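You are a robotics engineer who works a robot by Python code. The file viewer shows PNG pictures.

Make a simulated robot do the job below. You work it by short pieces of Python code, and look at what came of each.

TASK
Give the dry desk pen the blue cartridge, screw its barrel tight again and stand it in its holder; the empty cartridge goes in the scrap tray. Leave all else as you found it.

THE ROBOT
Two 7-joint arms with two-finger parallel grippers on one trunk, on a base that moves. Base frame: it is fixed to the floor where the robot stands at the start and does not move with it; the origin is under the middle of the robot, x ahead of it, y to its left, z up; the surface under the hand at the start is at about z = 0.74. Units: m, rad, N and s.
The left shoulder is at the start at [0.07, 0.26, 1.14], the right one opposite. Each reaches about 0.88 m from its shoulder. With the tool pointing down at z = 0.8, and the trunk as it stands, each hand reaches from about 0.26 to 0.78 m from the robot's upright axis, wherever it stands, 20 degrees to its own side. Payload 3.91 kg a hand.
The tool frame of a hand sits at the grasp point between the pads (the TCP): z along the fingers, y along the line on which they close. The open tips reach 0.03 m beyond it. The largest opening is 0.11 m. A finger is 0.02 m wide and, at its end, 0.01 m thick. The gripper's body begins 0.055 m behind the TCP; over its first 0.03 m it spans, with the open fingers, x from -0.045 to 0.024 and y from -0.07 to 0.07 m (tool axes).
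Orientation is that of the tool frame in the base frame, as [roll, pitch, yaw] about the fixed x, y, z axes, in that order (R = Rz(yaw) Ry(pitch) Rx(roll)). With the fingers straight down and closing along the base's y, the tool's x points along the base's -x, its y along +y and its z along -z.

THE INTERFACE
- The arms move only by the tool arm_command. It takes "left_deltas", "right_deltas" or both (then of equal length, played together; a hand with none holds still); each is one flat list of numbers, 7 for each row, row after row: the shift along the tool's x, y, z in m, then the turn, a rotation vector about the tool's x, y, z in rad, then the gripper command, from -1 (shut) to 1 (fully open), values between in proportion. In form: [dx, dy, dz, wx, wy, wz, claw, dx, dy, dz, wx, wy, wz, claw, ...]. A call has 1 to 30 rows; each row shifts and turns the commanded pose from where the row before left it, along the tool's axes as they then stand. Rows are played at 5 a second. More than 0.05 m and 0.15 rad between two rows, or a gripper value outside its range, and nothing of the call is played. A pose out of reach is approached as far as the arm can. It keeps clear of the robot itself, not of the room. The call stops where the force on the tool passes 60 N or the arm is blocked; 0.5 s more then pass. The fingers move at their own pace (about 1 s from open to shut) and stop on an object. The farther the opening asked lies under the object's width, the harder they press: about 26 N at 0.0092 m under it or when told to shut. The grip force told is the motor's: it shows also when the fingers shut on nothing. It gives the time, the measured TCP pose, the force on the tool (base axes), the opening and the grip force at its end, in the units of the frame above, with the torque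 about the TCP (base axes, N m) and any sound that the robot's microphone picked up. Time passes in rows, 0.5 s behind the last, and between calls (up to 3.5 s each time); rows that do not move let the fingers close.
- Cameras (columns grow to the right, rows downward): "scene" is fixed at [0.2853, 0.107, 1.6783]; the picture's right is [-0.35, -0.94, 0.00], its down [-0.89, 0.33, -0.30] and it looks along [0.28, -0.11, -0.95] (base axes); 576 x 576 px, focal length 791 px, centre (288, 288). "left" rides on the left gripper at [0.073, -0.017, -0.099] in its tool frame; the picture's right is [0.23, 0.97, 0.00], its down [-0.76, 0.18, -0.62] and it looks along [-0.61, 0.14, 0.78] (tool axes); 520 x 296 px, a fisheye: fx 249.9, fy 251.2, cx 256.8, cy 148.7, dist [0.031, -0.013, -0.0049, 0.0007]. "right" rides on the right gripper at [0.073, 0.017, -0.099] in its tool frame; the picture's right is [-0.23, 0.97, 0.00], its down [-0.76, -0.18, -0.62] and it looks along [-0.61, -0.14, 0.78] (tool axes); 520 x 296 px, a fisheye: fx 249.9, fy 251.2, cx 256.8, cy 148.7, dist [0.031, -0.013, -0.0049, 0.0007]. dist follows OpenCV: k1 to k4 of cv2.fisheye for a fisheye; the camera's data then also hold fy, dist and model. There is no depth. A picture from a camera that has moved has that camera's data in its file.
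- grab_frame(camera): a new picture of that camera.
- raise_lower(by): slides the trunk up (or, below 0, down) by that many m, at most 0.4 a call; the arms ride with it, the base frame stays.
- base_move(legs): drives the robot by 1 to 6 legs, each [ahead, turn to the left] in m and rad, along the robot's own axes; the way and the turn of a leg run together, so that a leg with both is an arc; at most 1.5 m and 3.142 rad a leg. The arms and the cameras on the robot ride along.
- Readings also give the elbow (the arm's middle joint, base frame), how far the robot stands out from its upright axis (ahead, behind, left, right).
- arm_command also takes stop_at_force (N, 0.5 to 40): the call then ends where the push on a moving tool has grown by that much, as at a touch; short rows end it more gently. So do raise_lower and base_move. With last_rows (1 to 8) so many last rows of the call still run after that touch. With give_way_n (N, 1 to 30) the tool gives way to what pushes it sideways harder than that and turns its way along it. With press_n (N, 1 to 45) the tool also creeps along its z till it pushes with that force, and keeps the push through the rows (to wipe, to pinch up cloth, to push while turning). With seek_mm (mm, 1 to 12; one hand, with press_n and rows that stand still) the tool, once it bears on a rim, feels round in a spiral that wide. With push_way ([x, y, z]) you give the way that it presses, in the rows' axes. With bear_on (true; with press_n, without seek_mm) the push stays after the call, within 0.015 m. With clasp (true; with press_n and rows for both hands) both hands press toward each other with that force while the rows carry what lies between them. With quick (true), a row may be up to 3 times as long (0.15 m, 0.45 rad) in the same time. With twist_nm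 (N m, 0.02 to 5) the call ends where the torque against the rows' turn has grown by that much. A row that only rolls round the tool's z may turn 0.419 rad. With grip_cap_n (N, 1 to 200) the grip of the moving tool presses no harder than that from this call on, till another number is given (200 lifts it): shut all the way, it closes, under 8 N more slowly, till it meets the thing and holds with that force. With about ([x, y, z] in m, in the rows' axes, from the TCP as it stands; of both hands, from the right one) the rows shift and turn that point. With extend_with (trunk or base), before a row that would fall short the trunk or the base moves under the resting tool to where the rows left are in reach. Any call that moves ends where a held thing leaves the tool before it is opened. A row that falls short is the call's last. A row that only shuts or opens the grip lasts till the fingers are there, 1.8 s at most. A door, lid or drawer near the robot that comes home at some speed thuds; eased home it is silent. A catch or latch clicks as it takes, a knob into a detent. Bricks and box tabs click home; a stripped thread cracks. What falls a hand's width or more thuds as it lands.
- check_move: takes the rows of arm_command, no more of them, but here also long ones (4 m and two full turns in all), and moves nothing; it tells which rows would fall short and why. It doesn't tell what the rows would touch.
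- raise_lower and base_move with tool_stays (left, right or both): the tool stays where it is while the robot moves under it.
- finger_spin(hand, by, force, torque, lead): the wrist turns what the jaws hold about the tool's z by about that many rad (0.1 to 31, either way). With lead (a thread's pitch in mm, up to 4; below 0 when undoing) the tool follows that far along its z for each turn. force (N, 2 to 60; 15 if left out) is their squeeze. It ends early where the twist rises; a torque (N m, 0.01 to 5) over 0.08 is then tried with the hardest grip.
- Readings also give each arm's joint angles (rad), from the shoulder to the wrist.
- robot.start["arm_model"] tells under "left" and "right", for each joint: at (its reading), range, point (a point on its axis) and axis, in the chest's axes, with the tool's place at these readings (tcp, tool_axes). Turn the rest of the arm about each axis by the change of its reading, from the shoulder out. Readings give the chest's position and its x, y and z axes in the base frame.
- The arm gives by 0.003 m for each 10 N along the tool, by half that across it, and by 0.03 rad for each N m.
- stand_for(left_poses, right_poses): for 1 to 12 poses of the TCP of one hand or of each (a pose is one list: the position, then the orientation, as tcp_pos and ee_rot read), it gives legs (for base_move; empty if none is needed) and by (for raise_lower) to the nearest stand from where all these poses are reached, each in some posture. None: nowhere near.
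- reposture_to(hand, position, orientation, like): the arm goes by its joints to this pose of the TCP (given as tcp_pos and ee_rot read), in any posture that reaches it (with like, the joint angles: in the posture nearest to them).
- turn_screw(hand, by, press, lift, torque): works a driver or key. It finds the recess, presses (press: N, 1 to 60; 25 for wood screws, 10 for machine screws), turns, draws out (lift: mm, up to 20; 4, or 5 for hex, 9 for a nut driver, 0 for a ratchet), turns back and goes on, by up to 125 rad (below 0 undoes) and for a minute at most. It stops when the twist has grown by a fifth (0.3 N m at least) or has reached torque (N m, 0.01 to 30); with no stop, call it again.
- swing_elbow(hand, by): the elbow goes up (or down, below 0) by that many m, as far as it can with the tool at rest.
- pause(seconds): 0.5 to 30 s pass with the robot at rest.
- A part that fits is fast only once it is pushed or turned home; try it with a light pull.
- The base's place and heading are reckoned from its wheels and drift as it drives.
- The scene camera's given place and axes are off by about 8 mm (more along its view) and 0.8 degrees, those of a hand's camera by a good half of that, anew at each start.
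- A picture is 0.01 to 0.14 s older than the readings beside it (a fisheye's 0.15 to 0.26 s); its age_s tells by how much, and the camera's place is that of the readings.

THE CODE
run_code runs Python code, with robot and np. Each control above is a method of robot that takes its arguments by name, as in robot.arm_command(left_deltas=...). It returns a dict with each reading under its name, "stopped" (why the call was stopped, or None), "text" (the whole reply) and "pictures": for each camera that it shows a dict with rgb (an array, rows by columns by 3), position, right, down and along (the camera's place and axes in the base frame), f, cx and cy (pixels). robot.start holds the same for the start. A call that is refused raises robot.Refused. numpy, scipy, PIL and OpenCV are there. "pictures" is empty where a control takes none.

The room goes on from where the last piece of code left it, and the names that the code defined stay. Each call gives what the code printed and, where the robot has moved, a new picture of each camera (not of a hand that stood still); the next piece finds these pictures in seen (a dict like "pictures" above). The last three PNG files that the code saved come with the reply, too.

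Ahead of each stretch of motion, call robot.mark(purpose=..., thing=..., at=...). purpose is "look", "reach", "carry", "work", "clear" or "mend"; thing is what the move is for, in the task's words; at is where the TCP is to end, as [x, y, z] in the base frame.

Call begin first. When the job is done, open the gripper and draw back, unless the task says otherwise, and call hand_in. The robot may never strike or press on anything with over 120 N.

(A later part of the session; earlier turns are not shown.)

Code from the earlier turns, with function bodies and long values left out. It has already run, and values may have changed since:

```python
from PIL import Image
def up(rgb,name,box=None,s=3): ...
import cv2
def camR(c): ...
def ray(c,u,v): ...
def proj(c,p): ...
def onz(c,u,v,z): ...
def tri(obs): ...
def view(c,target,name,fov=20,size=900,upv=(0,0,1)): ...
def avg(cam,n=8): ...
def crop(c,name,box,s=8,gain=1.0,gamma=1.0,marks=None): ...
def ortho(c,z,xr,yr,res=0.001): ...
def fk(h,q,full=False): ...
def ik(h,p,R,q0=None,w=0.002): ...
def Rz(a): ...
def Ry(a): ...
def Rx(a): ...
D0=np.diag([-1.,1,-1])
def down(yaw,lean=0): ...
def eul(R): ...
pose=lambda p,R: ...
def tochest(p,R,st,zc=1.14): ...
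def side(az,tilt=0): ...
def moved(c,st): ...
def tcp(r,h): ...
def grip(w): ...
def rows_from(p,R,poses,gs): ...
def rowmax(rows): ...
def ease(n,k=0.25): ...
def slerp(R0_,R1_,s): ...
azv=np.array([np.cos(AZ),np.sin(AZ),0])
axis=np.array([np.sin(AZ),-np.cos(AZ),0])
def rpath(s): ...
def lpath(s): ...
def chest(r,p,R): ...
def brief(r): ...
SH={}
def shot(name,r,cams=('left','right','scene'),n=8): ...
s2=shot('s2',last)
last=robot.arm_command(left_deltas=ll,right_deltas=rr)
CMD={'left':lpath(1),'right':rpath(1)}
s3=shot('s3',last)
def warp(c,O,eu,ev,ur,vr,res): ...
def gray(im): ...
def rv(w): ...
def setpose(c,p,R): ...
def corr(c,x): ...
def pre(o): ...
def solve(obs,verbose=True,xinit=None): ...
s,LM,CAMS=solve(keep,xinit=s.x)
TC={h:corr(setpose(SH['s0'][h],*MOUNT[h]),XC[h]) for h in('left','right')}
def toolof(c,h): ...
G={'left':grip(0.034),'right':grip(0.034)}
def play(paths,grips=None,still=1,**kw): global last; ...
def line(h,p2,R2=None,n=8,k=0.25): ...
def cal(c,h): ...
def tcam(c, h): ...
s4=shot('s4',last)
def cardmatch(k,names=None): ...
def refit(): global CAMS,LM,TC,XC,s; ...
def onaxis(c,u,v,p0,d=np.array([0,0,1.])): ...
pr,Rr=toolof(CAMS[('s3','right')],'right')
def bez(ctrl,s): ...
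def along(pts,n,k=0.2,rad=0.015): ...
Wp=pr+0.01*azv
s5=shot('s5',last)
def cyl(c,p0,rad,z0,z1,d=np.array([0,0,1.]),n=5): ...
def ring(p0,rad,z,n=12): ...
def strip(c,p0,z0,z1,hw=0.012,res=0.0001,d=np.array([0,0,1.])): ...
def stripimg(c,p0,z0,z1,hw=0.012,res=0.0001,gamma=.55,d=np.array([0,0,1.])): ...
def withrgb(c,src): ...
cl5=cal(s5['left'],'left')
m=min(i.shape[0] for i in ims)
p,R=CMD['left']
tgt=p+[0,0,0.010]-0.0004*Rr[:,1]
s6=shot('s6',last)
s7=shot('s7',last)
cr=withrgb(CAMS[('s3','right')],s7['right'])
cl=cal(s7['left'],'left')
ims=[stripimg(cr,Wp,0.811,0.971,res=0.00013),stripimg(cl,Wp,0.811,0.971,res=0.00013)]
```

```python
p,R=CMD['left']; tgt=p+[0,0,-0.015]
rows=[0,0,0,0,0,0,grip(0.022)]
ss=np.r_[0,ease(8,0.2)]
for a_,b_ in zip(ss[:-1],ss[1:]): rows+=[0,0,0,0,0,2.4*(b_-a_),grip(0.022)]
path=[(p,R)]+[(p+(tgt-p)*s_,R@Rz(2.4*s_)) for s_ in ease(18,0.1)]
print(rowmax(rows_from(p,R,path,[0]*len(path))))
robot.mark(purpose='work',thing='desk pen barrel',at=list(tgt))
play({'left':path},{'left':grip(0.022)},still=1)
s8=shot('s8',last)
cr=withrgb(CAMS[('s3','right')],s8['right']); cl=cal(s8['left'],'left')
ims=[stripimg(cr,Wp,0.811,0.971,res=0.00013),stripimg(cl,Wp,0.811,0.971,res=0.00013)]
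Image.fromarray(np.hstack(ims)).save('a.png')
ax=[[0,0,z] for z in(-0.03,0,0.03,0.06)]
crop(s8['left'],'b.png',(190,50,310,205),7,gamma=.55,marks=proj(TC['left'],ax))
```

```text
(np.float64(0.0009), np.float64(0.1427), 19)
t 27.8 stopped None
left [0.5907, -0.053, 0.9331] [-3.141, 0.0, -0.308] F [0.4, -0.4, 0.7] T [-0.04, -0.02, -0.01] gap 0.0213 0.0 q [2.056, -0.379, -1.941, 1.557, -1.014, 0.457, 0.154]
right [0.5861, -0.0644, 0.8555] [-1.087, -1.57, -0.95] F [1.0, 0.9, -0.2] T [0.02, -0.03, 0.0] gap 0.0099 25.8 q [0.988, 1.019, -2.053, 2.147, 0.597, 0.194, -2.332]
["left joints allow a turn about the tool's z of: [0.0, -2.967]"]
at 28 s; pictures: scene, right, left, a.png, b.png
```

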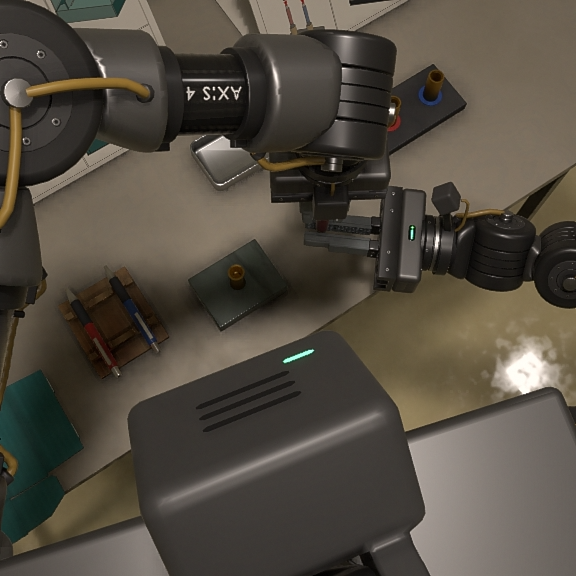

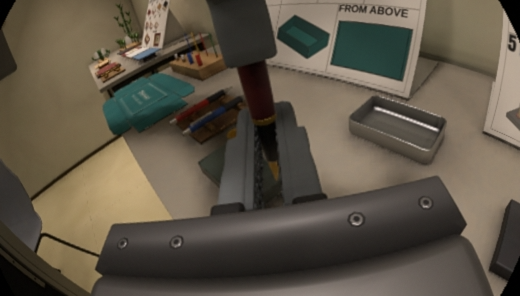

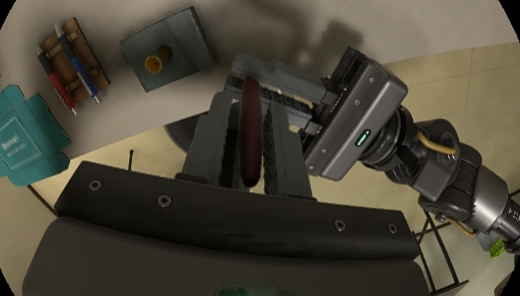

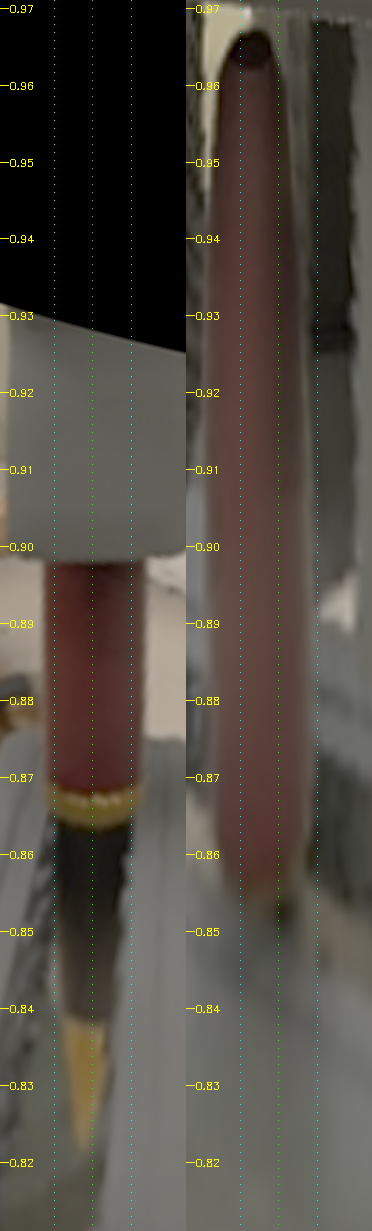

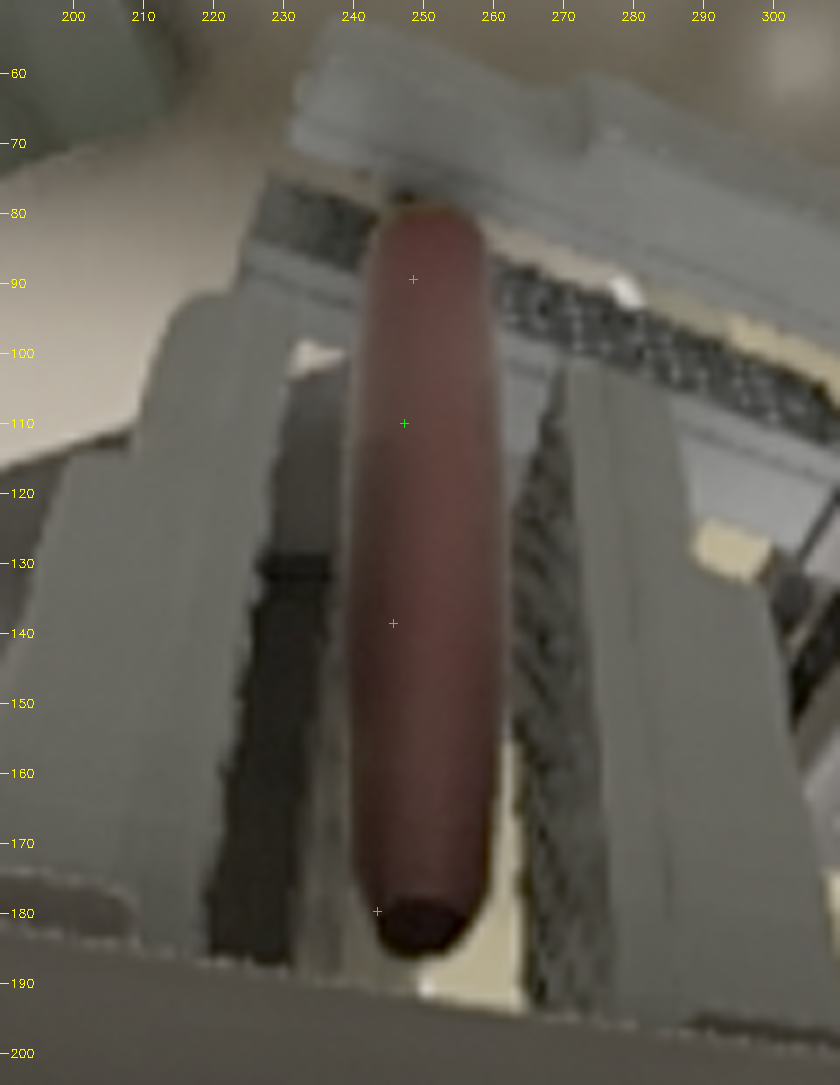

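```python
def edges(c,p0,z,hw=0.012,dz=0.002,d=np.array([0,0,1.])):
    im,zs,ws,sd=strip(c,p0,z-dz,z+dz,hw,0.0001,d); m=im.mean(0)
    red=(m[:,0]-m[:,1])/(m.sum(1)+20)
    return ws,red,sd,m
def centre(c,p0,z):
    ws,red,sd,m=edges(c,p0,z); i=np.argmax(red); bg=np.median(np.r_[red[:25],red[-25:]]); th=bg+0.3*(np.percentile(red,85)-bg)
    a_=i
    while a_>0 and red[a_]>th: a_-=1
    b_=i
    while b_<len(ws)-1 and red[b_]>th: b_+=1
    return (ws[a_]+ws[b_])/2,ws[b_]-ws[a_],sd
cl7=cal(s7['left'],'left'); cr7=withrgb(CAMS[('s3','right')],s7['right'])
for nm,c,zs in(('L7',cl7,(.875,.89,.90)),('R7',cr7,(.875,.89,.91)),('L8',cl,(.875,.89,.91,.93,.95)),('R8',cr,(.875,.885,.894))):
    print(nm,centre(c,Wp,.89)[2],[(z,round(centre(c,Wp,z)[0]*1000,2),round(centre(c,Wp,z)[1]*1000,1)) for z in zs])
for c in(cl7,cl): print(toolof(c,'left')[0],eul(toolof(c,'left')[1]))
print(toolof(cal(s8['right'],'right'),'right')[0],pr)
crop(s8['left'],'b.png',(110,0,330,130),6,gamma=.55,marks=proj(cl,[LM[k] for k in('rim','foot','Ha','Hb','Hc')]+[pr+Rr@np.array([x,y,0.029]) for x in(-.0097,.0097) for y in(-.006,.006)]))
```

```text
L7 [-0.7762 -0.6305  0.    ] [(0.875, np.float64(1.05), np.float64(12.5)), (0.89, np.float64(0.8), np.float64(12.6)), (0.9, np.float64(0.3), np.float64(12.0))]
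R7 [ 0.9349 -0.3548  0.    ] [(0.875, np.float64(0.2), np.float64(12.4)), (0.89, np.float64(0.4), np.float64(12.8)), (0.91, np.float64(-1.85), np.float64(17.9))]
L8 [ 0.1577  0.9875 -0.    ] [(0.875, np.float64(-2.5), np.float64(13.4)), (0.89, np.float64(-2.55), np.float64(13.1)), (0.91, np.float64(-3.2), np.float64(12.4)), (0.93, np.float64(-3.3), np.float64(12.4)), (0.95, np.float64(-3.65), np.float64(10.3))]
R8 [ 0.9349 -0.3548  0.    ] [(0.875, np.float64(-0.0), np.float64(12.4)), (0.885, np.float64(0.1), np.float64(12.6)), (0.894, np.float64(0.05), np.float64(12.7))]
[ 0.5911 -0.0546  0.9473] [-3.1414  0.0037  2.0896]
[ 0.591  -0.0551  0.9334] [ 3.1413  0.0036 -0.3085]
[ 0.5858 -0.0631  0.8552] [ 0.5865 -0.0632  0.8557]
at 28 s; pictures: b.png
```

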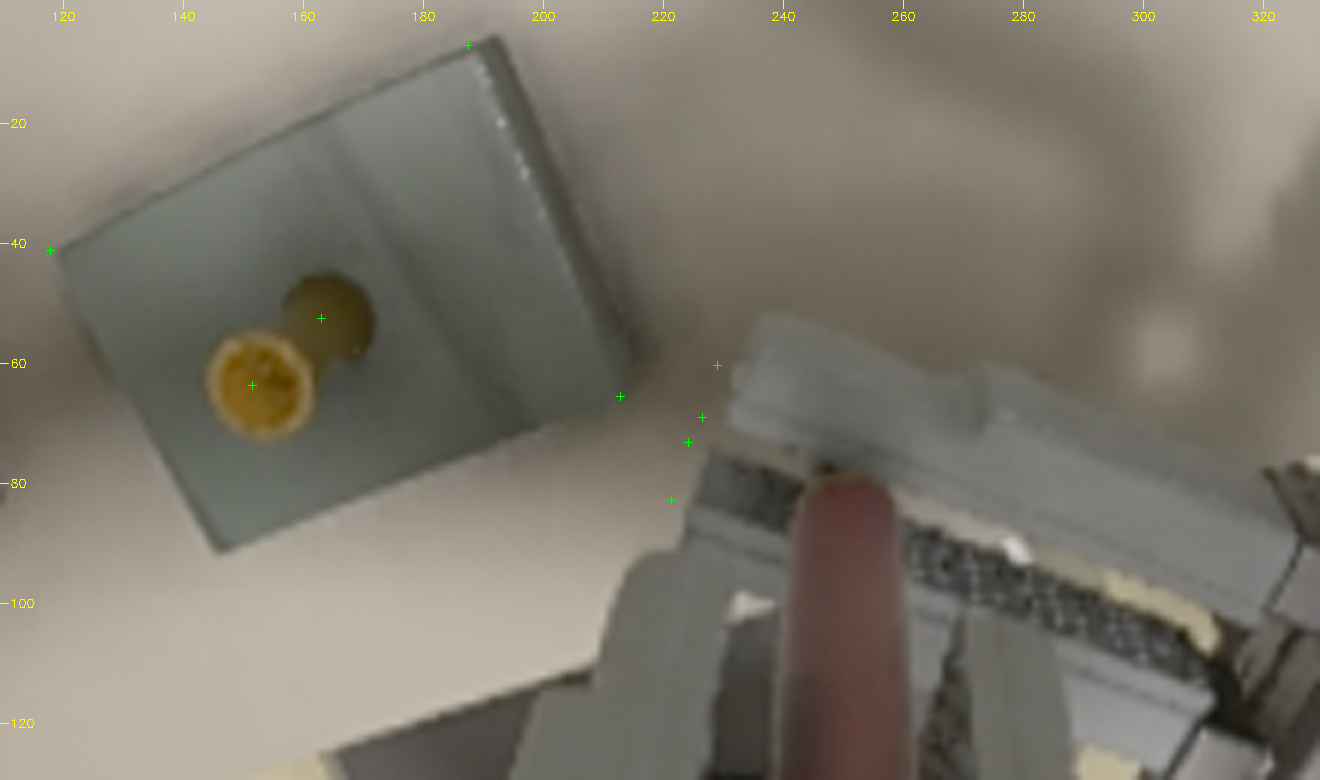

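```python
p,R=CMD['left']; tl=(p+[0,-0.0013,0],R)
p2,R2=CMD['right']; piv=p2+0.01*R2[:,2]; Q=rv(-0.013*axis); print(Q@[0,0,1],azv)
tr=(piv+Q@(p2-piv),Q@R2)
play({'left':[tl],'right':[tr]},still=0)
last=robot.finger_spin(hand='left',by=-5.8,force=15,lead=-1.0); brief(last)
s9=shot('s9',last)
cr=withrgb(CAMS[('s3','right')],s9['right'])
crop(cr,'a.png',(205,30,315,190),7,gamma=.55)
crop(s9['left'],'b.png',(190,50,310,205),7,gamma=.55,marks=proj(TC['left'],ax))
```

```text
[0.0059 0.0116 0.9999] [0.4536 0.8912 0.    ]
t 28.4 stopped None
left [0.5901, -0.0548, 0.9326] [-3.14, 0.0, -0.308] F [-0.4, 0.5, 0.4] T [0.0, 0.05, -0.03] gap 0.0213 0.1 q [2.056, -0.382, -1.941, 1.552, -1.016, 0.459, 0.155]
right [0.5864, -0.0642, 0.8555] [-3.054, -1.563, 1.015] F [0.8, -0.3, -0.2] T [-0.02, 0.01, -0.01] gap 0.0099 25.9 q [0.995, 1.019, -2.053, 2.15, 0.588, 0.185, -2.332]
["left joints allow a turn about the tool's z of: [0.0, -2.967]", "right joints allow a turn about the tool's z of: [5.236, -0.698]"]
t 67.8 stopped None
left [0.5904, -0.0558, 0.9361] [3.141, 0.006, 0.252] F [0.0, -0.1, -0.5] T [0.0, -0.01, 0.0] gap 0.0221 0.1 q [1.979, -0.363, -1.847, 1.517, -1.161, 0.407, 0.646]
right [0.5861, -0.0644, 0.8565] [-3.046, -1.564, 1.009] F [0.0, 0.9, 0.1] T [0.01, 0.0, 0.02] gap 0.0099 25.8 q [0.997, 1.023, -2.053, 2.15, 0.586, 0.185, -2.33]
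['fingers rolled: -5.794', 'strokes: 5']
at 68 s; pictures: scene, right, left, a.png, b.png
```

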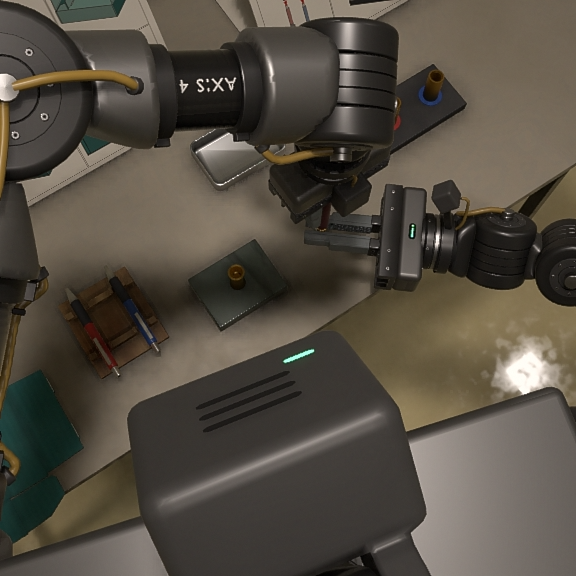

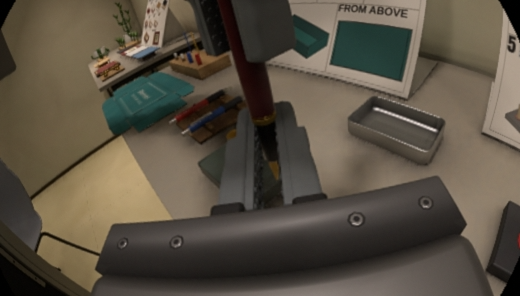

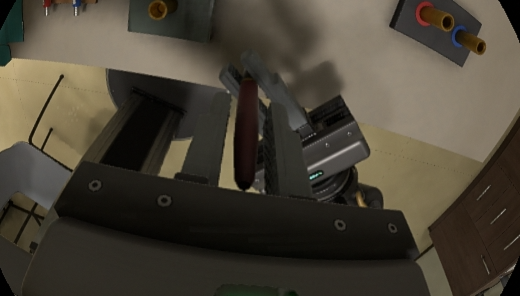

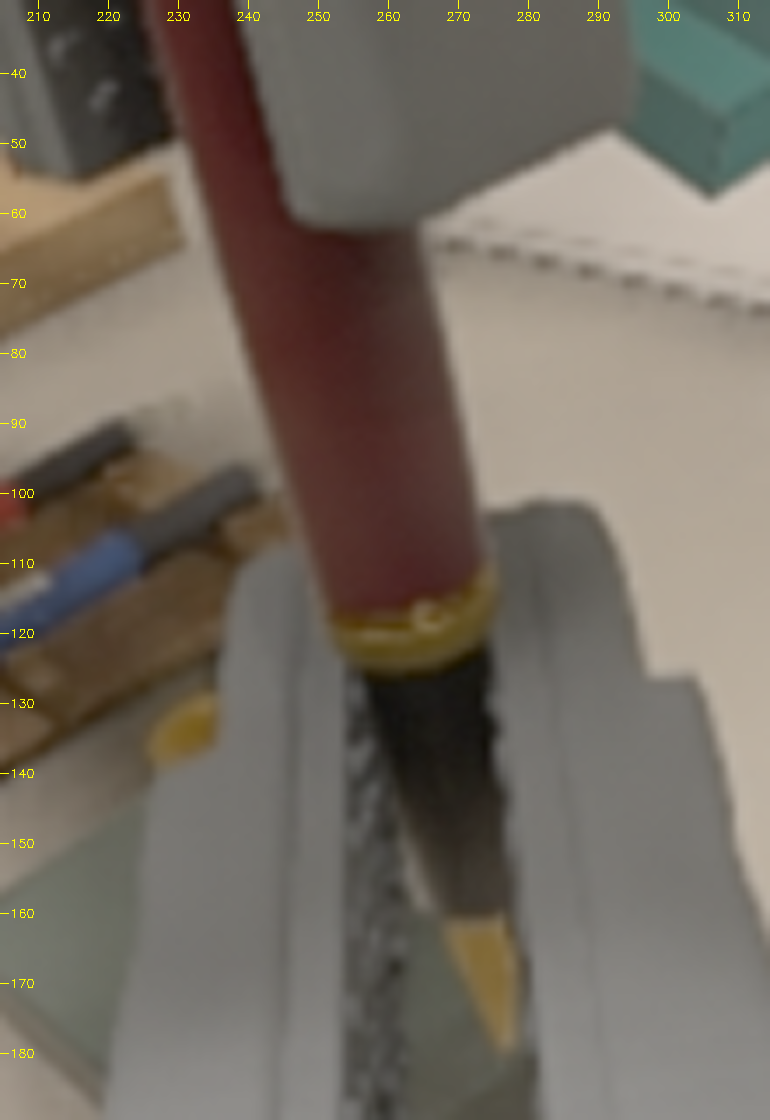

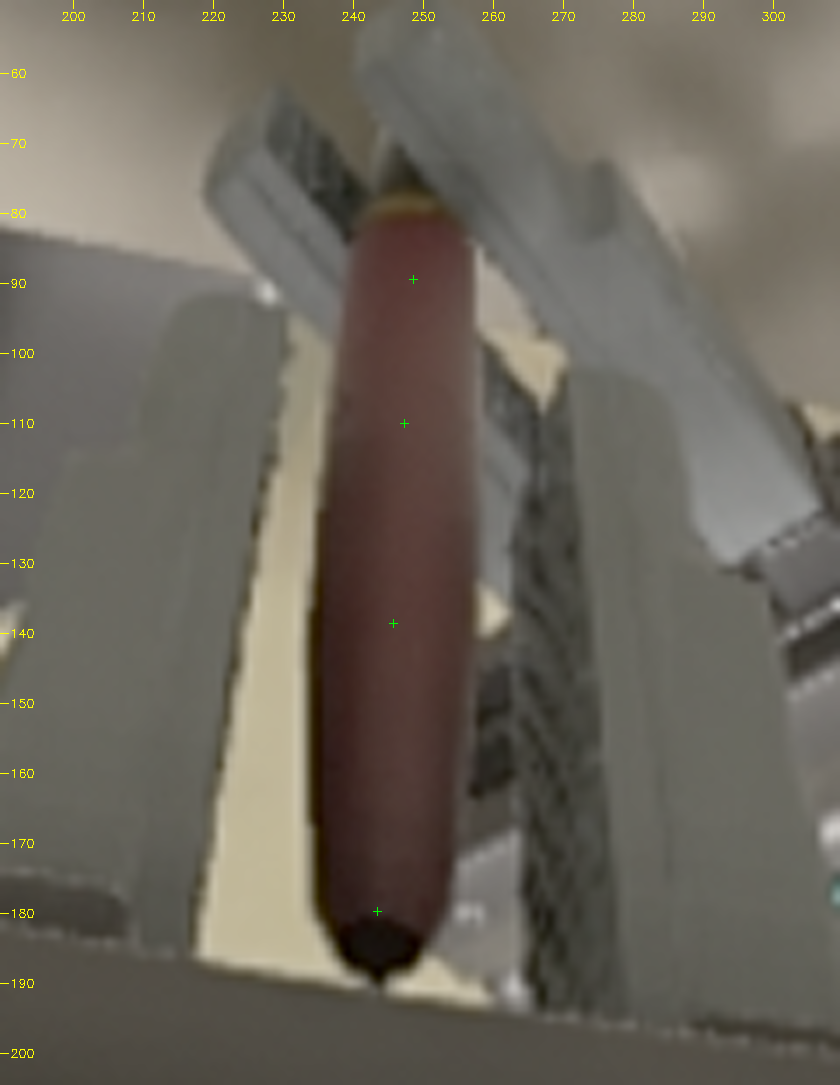

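```python
robot.mark(purpose='work',thing='desk pen barrel',at=[0.590,-0.056,0.94])
last=robot.finger_spin(hand='left',by=-19,force=15,lead=-1.5); brief(last)
s10=shot('s10',last)
cr=withrgb(CAMS[('s3','right')],s10['right'])
crop(cr,'a.png',(205,30,315,190),7,gamma=.55)
crop(s10['left'],'b.png',(190,50,310,205),7,gamma=.55,marks=proj(TC['left'],ax))
```

```text
t 128.9 stopped None
left [0.5915, -0.0537, 0.9397] [-3.132, 0.006, 2.346] F [-0.8, -0.4, 0.3] T [0.01, -0.01, 0.0] gap 0.0222 0.1 q [1.824, -0.335, -1.637, 1.471, -1.433, 0.253, 2.642]
right [0.5859, -0.0654, 0.8594] [-3.041, -1.565, 1.003] F [0.3, 0.4, 0.9] T [0.01, 0.04, 0.03] gap 0.0099 26.2 q [1.004, 1.026, -2.051, 2.161, 0.581, 0.18, -2.328]
['fingers rolled: -10.472', 'strokes: 7']
at 129 s; pictures: scene, left, a.png, b.png
```

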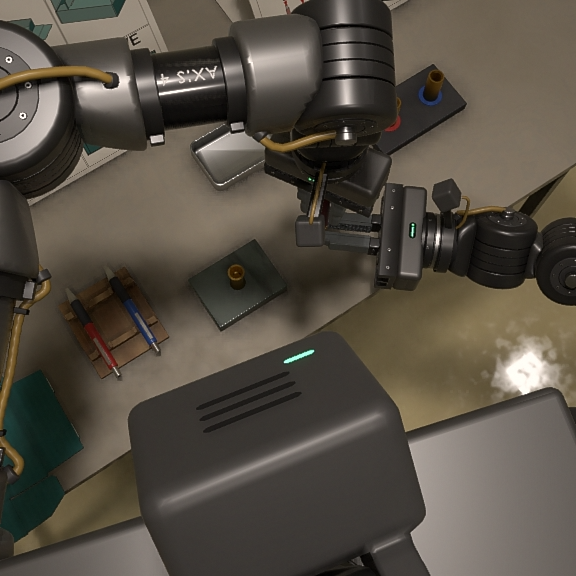

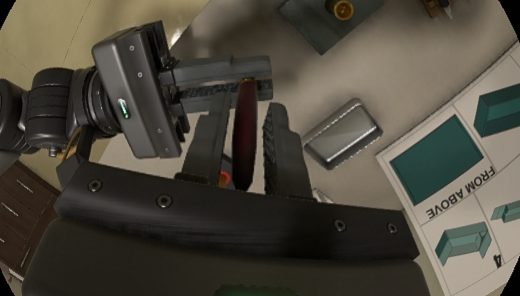

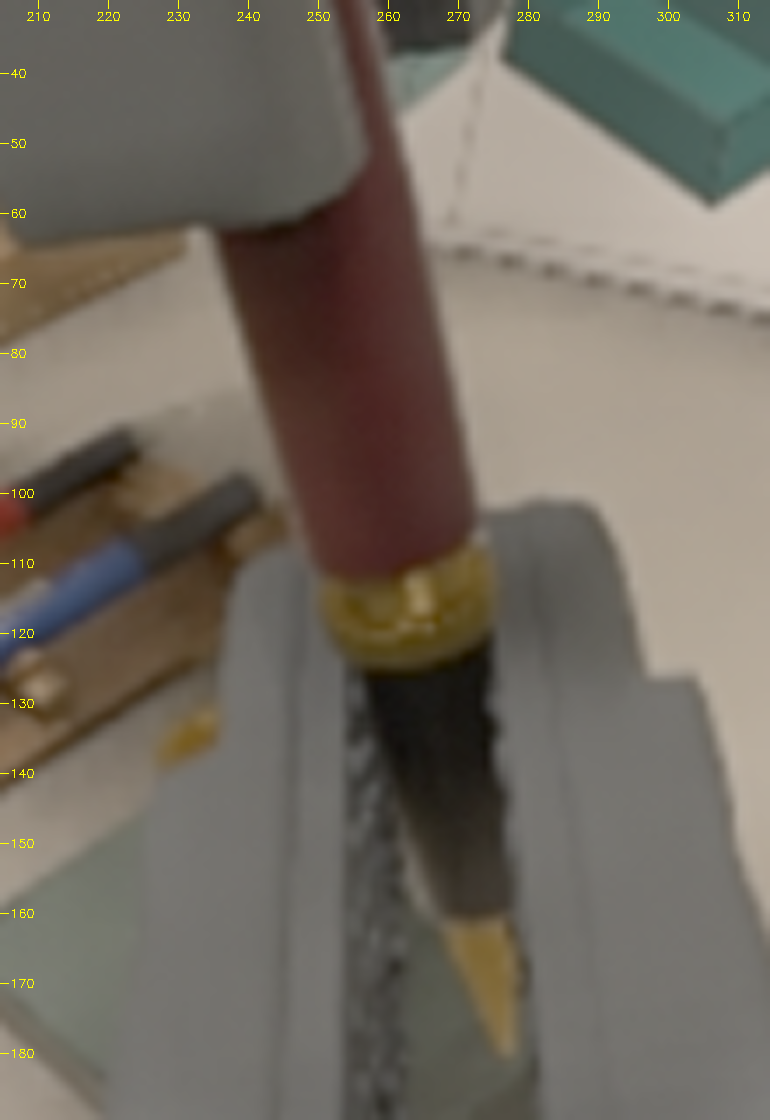

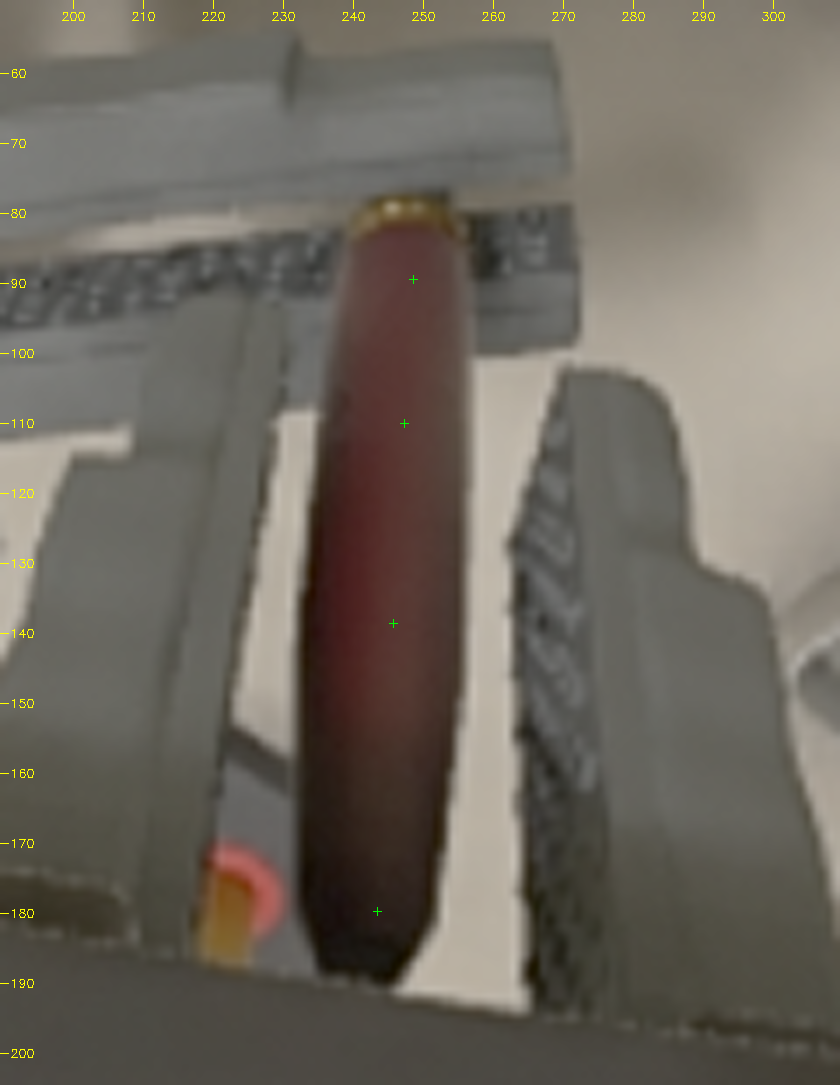

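```python
print(last['text']); print(s9['r']['chest position'],s8['r']['chest position'])
ims=[stripimg(withrgb(CAMS[('s3','right')],SH[k]['right']),Wp,0.855,0.89,res=0.00005) for k in('s8','s9','s10')]
Image.fromarray(np.hstack(ims)).save('a.png')
```

```text
time: 128.9
left_tcp_pos: [0.5915, -0.0537, 0.9397]
left_ee_rot: [-3.132, 0.006, 2.346]
left_ft_force: [-0.8, -0.4, 0.3]
left_mean force: [-0.24, -0.09, -0.01]
left_torque: [0.01, -0.01, 0.0]
left_finger_gap: 0.0222
left_grip_force: 0.1
left_joint angles: [1.824, -0.335, -1.637, 1.471, -1.433, 0.253, 2.642]
left_elbow: [0.6054, 0.1863, 1.2259]
right_tcp_pos: [0.5859, -0.0654, 0.8594]
right_ee_rot: [-3.041, -1.565, 1.003]
right_ft_force: [0.3, 0.4, 0.9]
right_mean force: [0.33, 0.08, 0.0]
right_torque: [0.01, 0.04, 0.03]
right_finger_gap: 0.0099
right_grip_force: 26.2
right_joint angles: [1.004, 1.026, -2.051, 2.161, 0.581, 0.18, -2.328]
right_elbow: [0.4108, -0.4783, 1.0124]
trunk travel left (down, up): [-0.652, 0.288]
robot x, y, heading: [0.195, 0.0992, -0.053]
stands out: [0.479, 0.284, 0.332, 0.646]
chest position: [0.1943, 0.101, 1.1389]
chest axes: [[0.9986, -0.0533, -0.0002], [0.0533, 0.9986, 0.0003], [0.0002, -0.0003, 1.0]]
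fingers rolled: -10.472
strokes: 7
[0.1931, 0.1012, 1.1412] [0.1949, 0.1005, 1.141]
at 129 s; pictures: a.png
```

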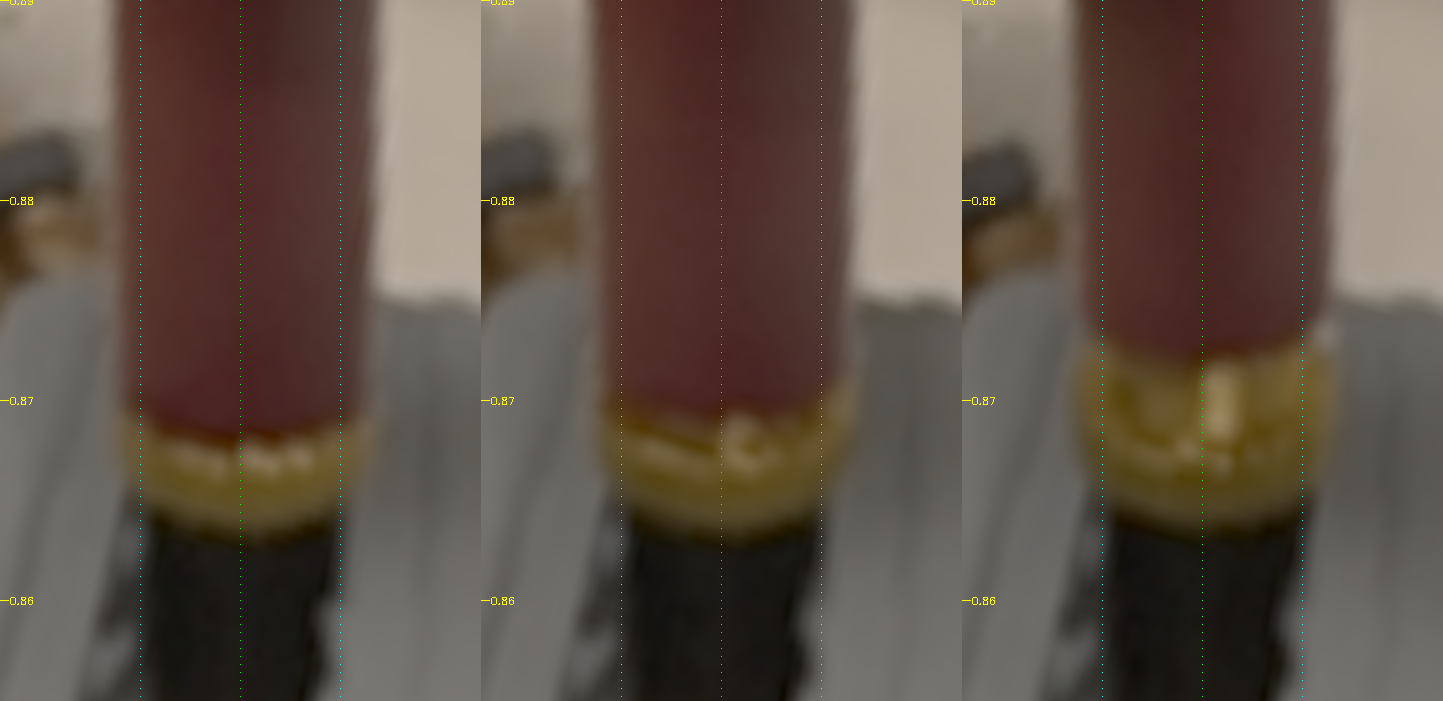

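```python
last=robot.finger_spin(hand='left',by=-10,force=15,lead=-1.5); brief(last)
s11=shot('s11',last)
cr=withrgb(CAMS[('s3','right')],s11['right'])
crop(cr,'a.png',(205,30,315,190),7,gamma=.55)
crop(s11['left'],'b.png',(190,50,310,205),7,gamma=.55,marks=proj(TC['left'],ax))
```

```text
t 152.8 stopped it has come off its thread and is still held
left [0.5918, -0.0535, 0.946] [-3.135, 0.001, 2.347] F [-0.4, 0.0, -0.2] T [0.01, 0.02, 0.0] gap 0.0129 13.8 q [1.897, -0.34, -1.702, 1.485, -1.351, 0.328, 2.674]
right [0.5864, -0.0659, 0.8599] [-3.073, -1.563, 1.035] F [-0.4, 0.3, 0.2] T [-0.02, 0.0, -0.01] gap 0.0099 26.1 q [1.007, 1.03, -2.049, 2.164, 0.579, 0.176, -2.327]
['fingers rolled: -3.142', 'strokes: 3', 'stopped: it has come off its thread and is still held']
at 153 s; pictures: scene, left, a.png, b.png
```

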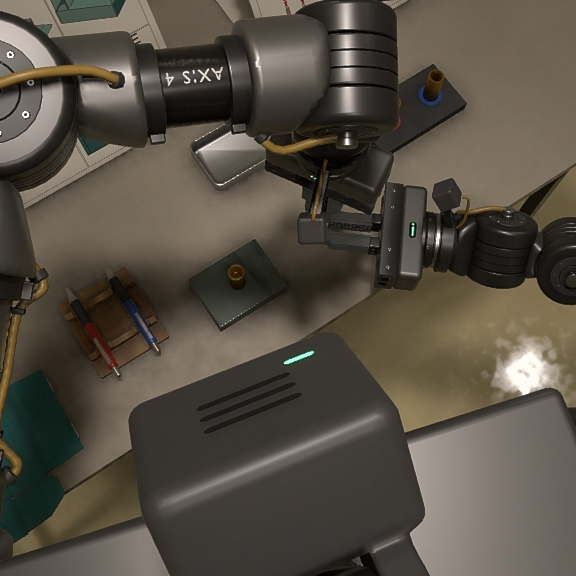

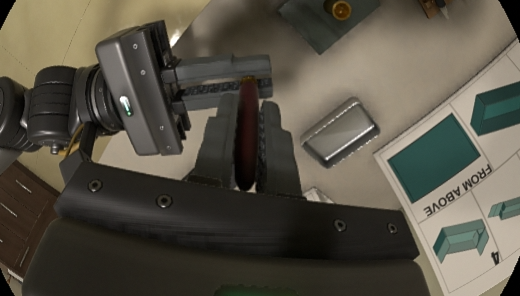

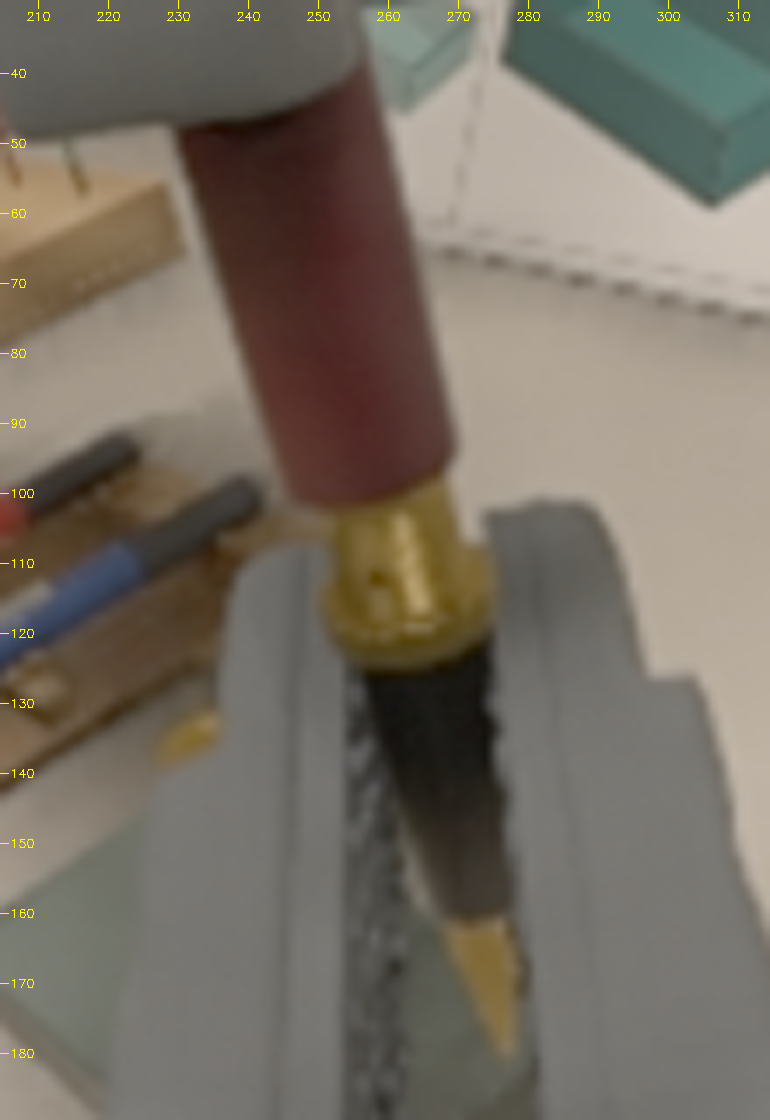

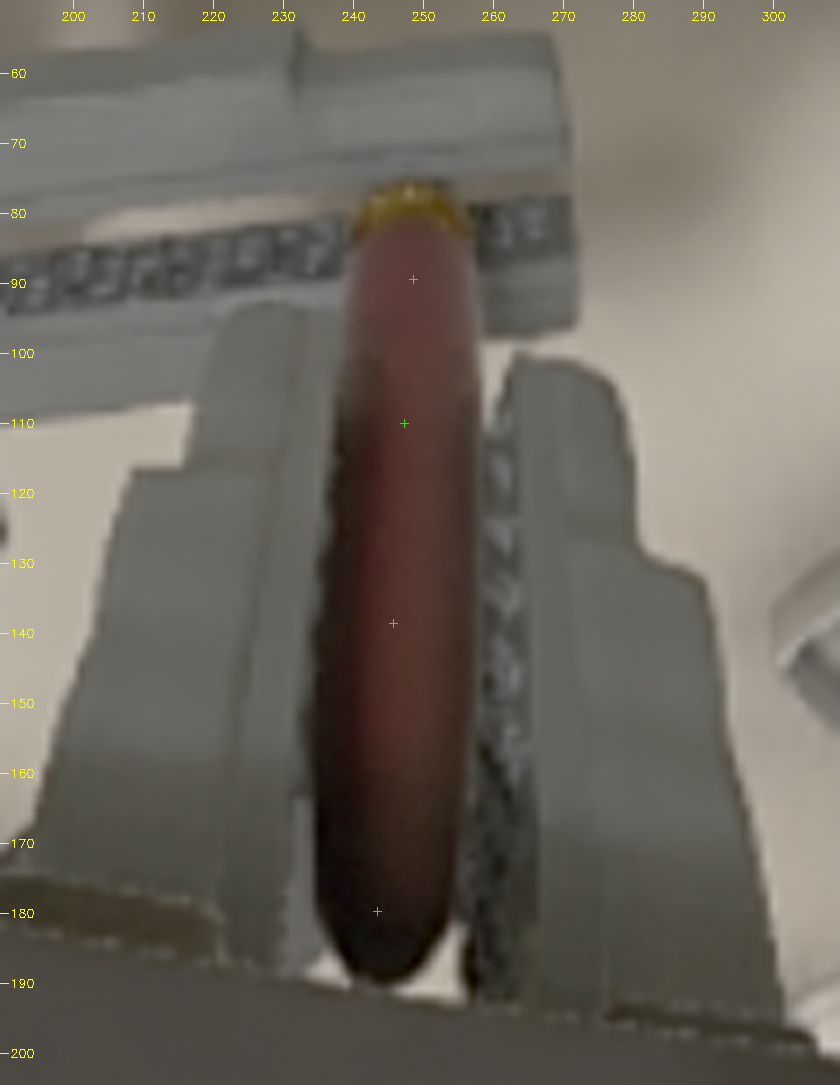

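```python
CMD['left']=tcp(last,'left'); CMD['right']=tcp(last,'right'); G['left']=-1
p,R=CMD['left']; yawL=eul(R@D0)[2]; print(yawL,R[:,2],CMD['right'][1][:,0])
OFFTHREAD=(p.copy(),R.copy())
tgt=p+[0,0,0.075]-0.03*np.r_[R[:2,2],0]
robot.mark(purpose='carry',thing='desk pen barrel',at=list(tgt))
play({'left':line('left',tgt,down(yawL),n=11)},still=1,grip_cap_n=15)
s12=shot('s12',last)
crop(s12['right'],'a.png',(195,0,315,150),7,gamma=.55)
crop(s12['left'],'b.png',(190,20,310,205),6,gamma=.55,marks=proj(TC['left'],ax))
```

```text
-0.7945926535897935 [-0.004  -0.0053 -1.    ] [0.004  0.0067 1.    ]
t 155.3 stopped None
left [0.5909, -0.0532, 1.0208] [3.138, -0.007, 2.348] F [0.1, -0.6, -0.3] T [0.03, -0.02, -0.02] gap 0.0129 13.9 q [2.143, -0.337, -1.745, 1.477, -1.246, 0.572, 2.69]
right [0.586, -0.066, 0.8598] [-3.043, -1.563, 1.009] F [0.4, 0.4, 0.5] T [0.03, 0.02, -0.01] gap 0.0099 26.4 q [1.005, 1.028, -2.051, 2.164, 0.579, 0.178, -2.327]
["left joints allow a turn about the tool's z of: [0.524, -0.349]"]
at 155 s; pictures: scene, left, a.png, b.png
```

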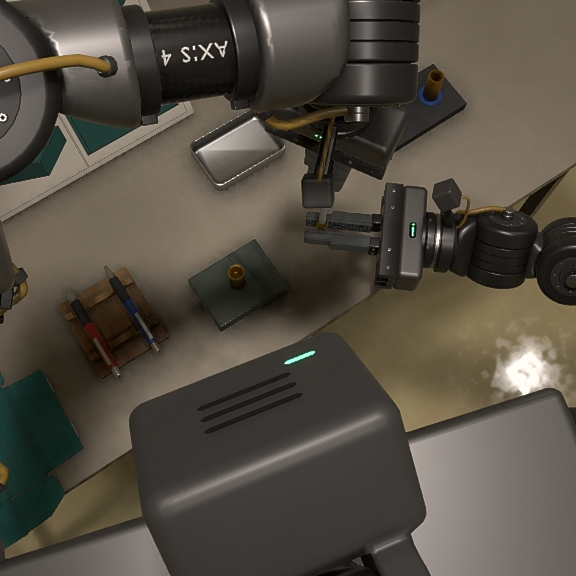

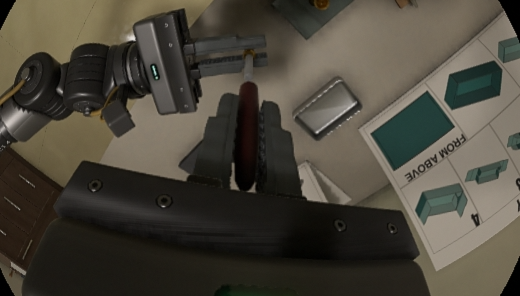

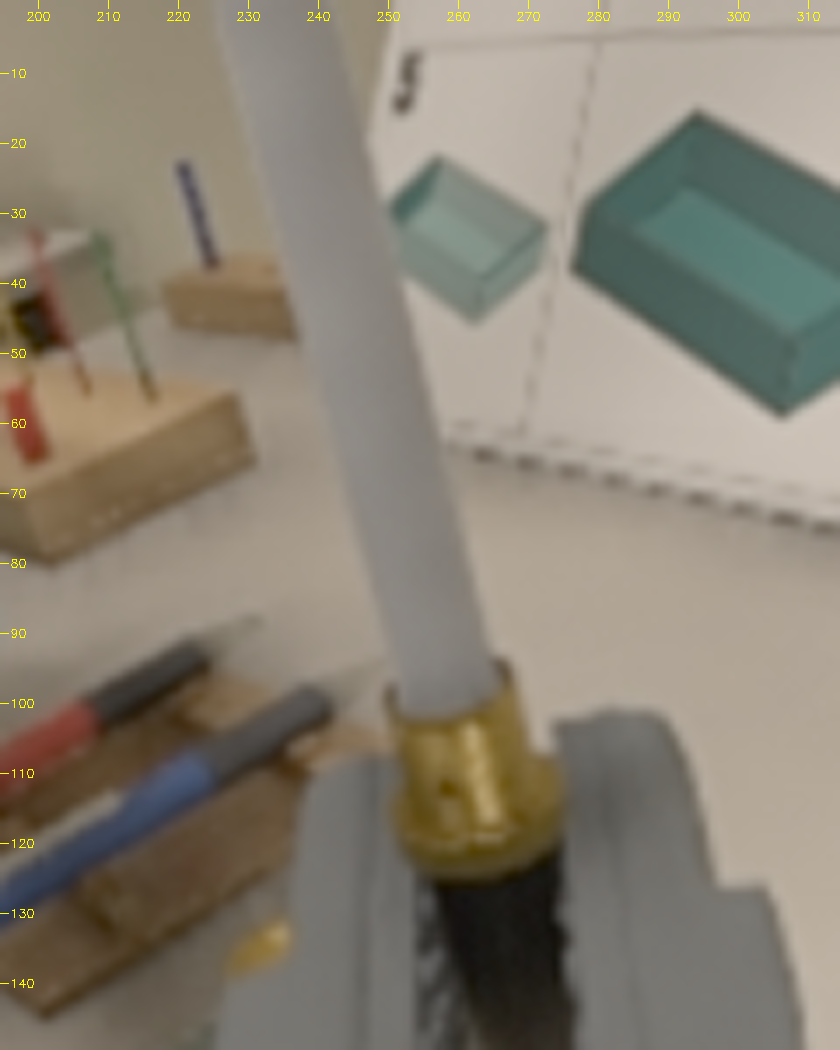

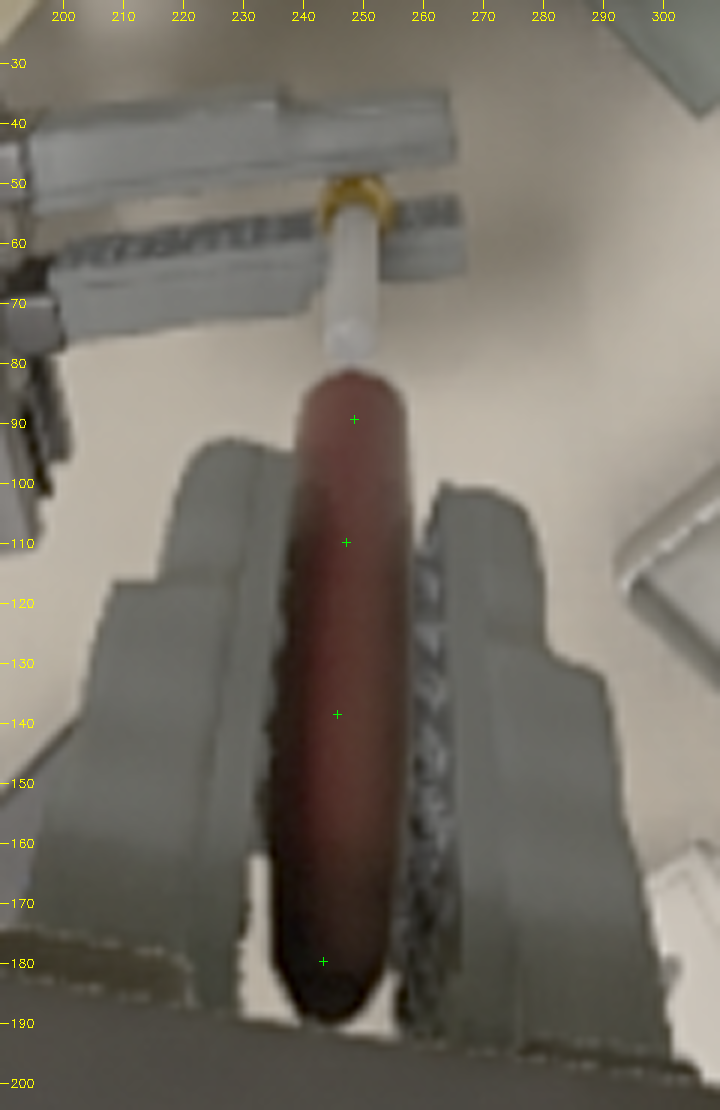

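```python
CMD['left']=tcp(last,'left')
cl=cal(s12['left'],'left'); pl,Rl=toolof(cl,'left')
print('old top',onaxis(TC['left'],247.7,76.3,np.zeros(3)),'mouth near edge',onaxis(TC['left'],248.5,81.3,np.array([0.0058,-0.0014,0])),'collar',onaxis(TC['left'],248.7,53.5,np.zeros(3)))
print('s11 mouth',onaxis(CAMS[('s3','right')],257.8,96.3,Wp),'collar top',onaxis(CAMS[('s3','right')],258.8,96.7,Wp))
PARK=np.array([0.688,0.072,0.8015]); RLv=down(yawL)
p,R=CMD['left']; tgt=PARK+[0,0,0.008]
pts=along([p,np.r_[PARK[:2],0.99],tgt],17,rad=[0.11])
path=[(q,slerp(R,RLv,min(1,(i+1)/8))) for i,q in enumerate(pts)]
print(np.array(pts)[::2])
print(robot.check_move(left_deltas=rows_from(p,R,path,[-1]*len(path)))['text'])
robot.mark(purpose='carry',thing='desk pen barrel',at=list(PARK))
play({'left':path},still=1)
s13=shot('s13',last)
cr=cal(s13['right'],'right')
crop(cr,'a.png',(270,60,380,190),8,gamma=.55,marks=proj(cr,[PARK+[0,0,-0.0615],PARK+[0,0,-0.0535],PARK+[0,0,-0.022]]))
crop(s13['left'],'b.png',(190,20,310,205),6,gamma=.55,marks=proj(TC['left'],ax))
```

```text
old top (array([0.    , 0.    , 0.0848]), array([0.0002, 0.0014, 0.    ])) mouth near edge (array([ 0.0058, -0.0014,  0.0611]), array([-0., -0., -0.])) collar (array([0.    , 0.    , 0.1474]), array([0.0003, 0.0022, 0.    ]))
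s11 mouth (array([ 0.5911, -0.0543,  0.8807]), array([ 0.0002, -0.0001,  0.    ])) collar top (array([ 0.5911, -0.0543,  0.8804]), array([-0.0002,  0.0001,  0.    ]))
[[ 0.5947 -0.0483  1.0196]
 [ 0.6136 -0.024   1.0136]
 [ 0.6388  0.0086  1.0035]
 [ 0.6616  0.038   0.9833]
 [ 0.6783  0.0595  0.9509]
 [ 0.6865  0.0701  0.9108]
 [ 0.688   0.072   0.8685]
 [ 0.688   0.072   0.8284]
 [ 0.688   0.072   0.8095]]
every row is in reach
t 159.1 stopped None
left [0.6899, 0.0709, 0.8089] [-3.14, 0.004, 2.348] F [0.5, -0.4, 0.3] T [0.03, 0.02, 0.0] gap 0.0129 13.8 q [1.742, -0.089, -2.1, 1.539, -1.03, 0.183, 2.464]
right [0.5863, -0.0657, 0.8599] [-3.077, -1.564, 1.038] F [-0.1, 0.5, 0.5] T [0.0, 0.04, 0.0] gap 0.0099 25.9 q [1.009, 1.03, -2.049, 2.166, 0.578, 0.176, -2.327]
["left joints allow a turn about the tool's z of: [5.585, -0.698]"]
at 159 s; pictures: scene, left, a.png, b.png
```

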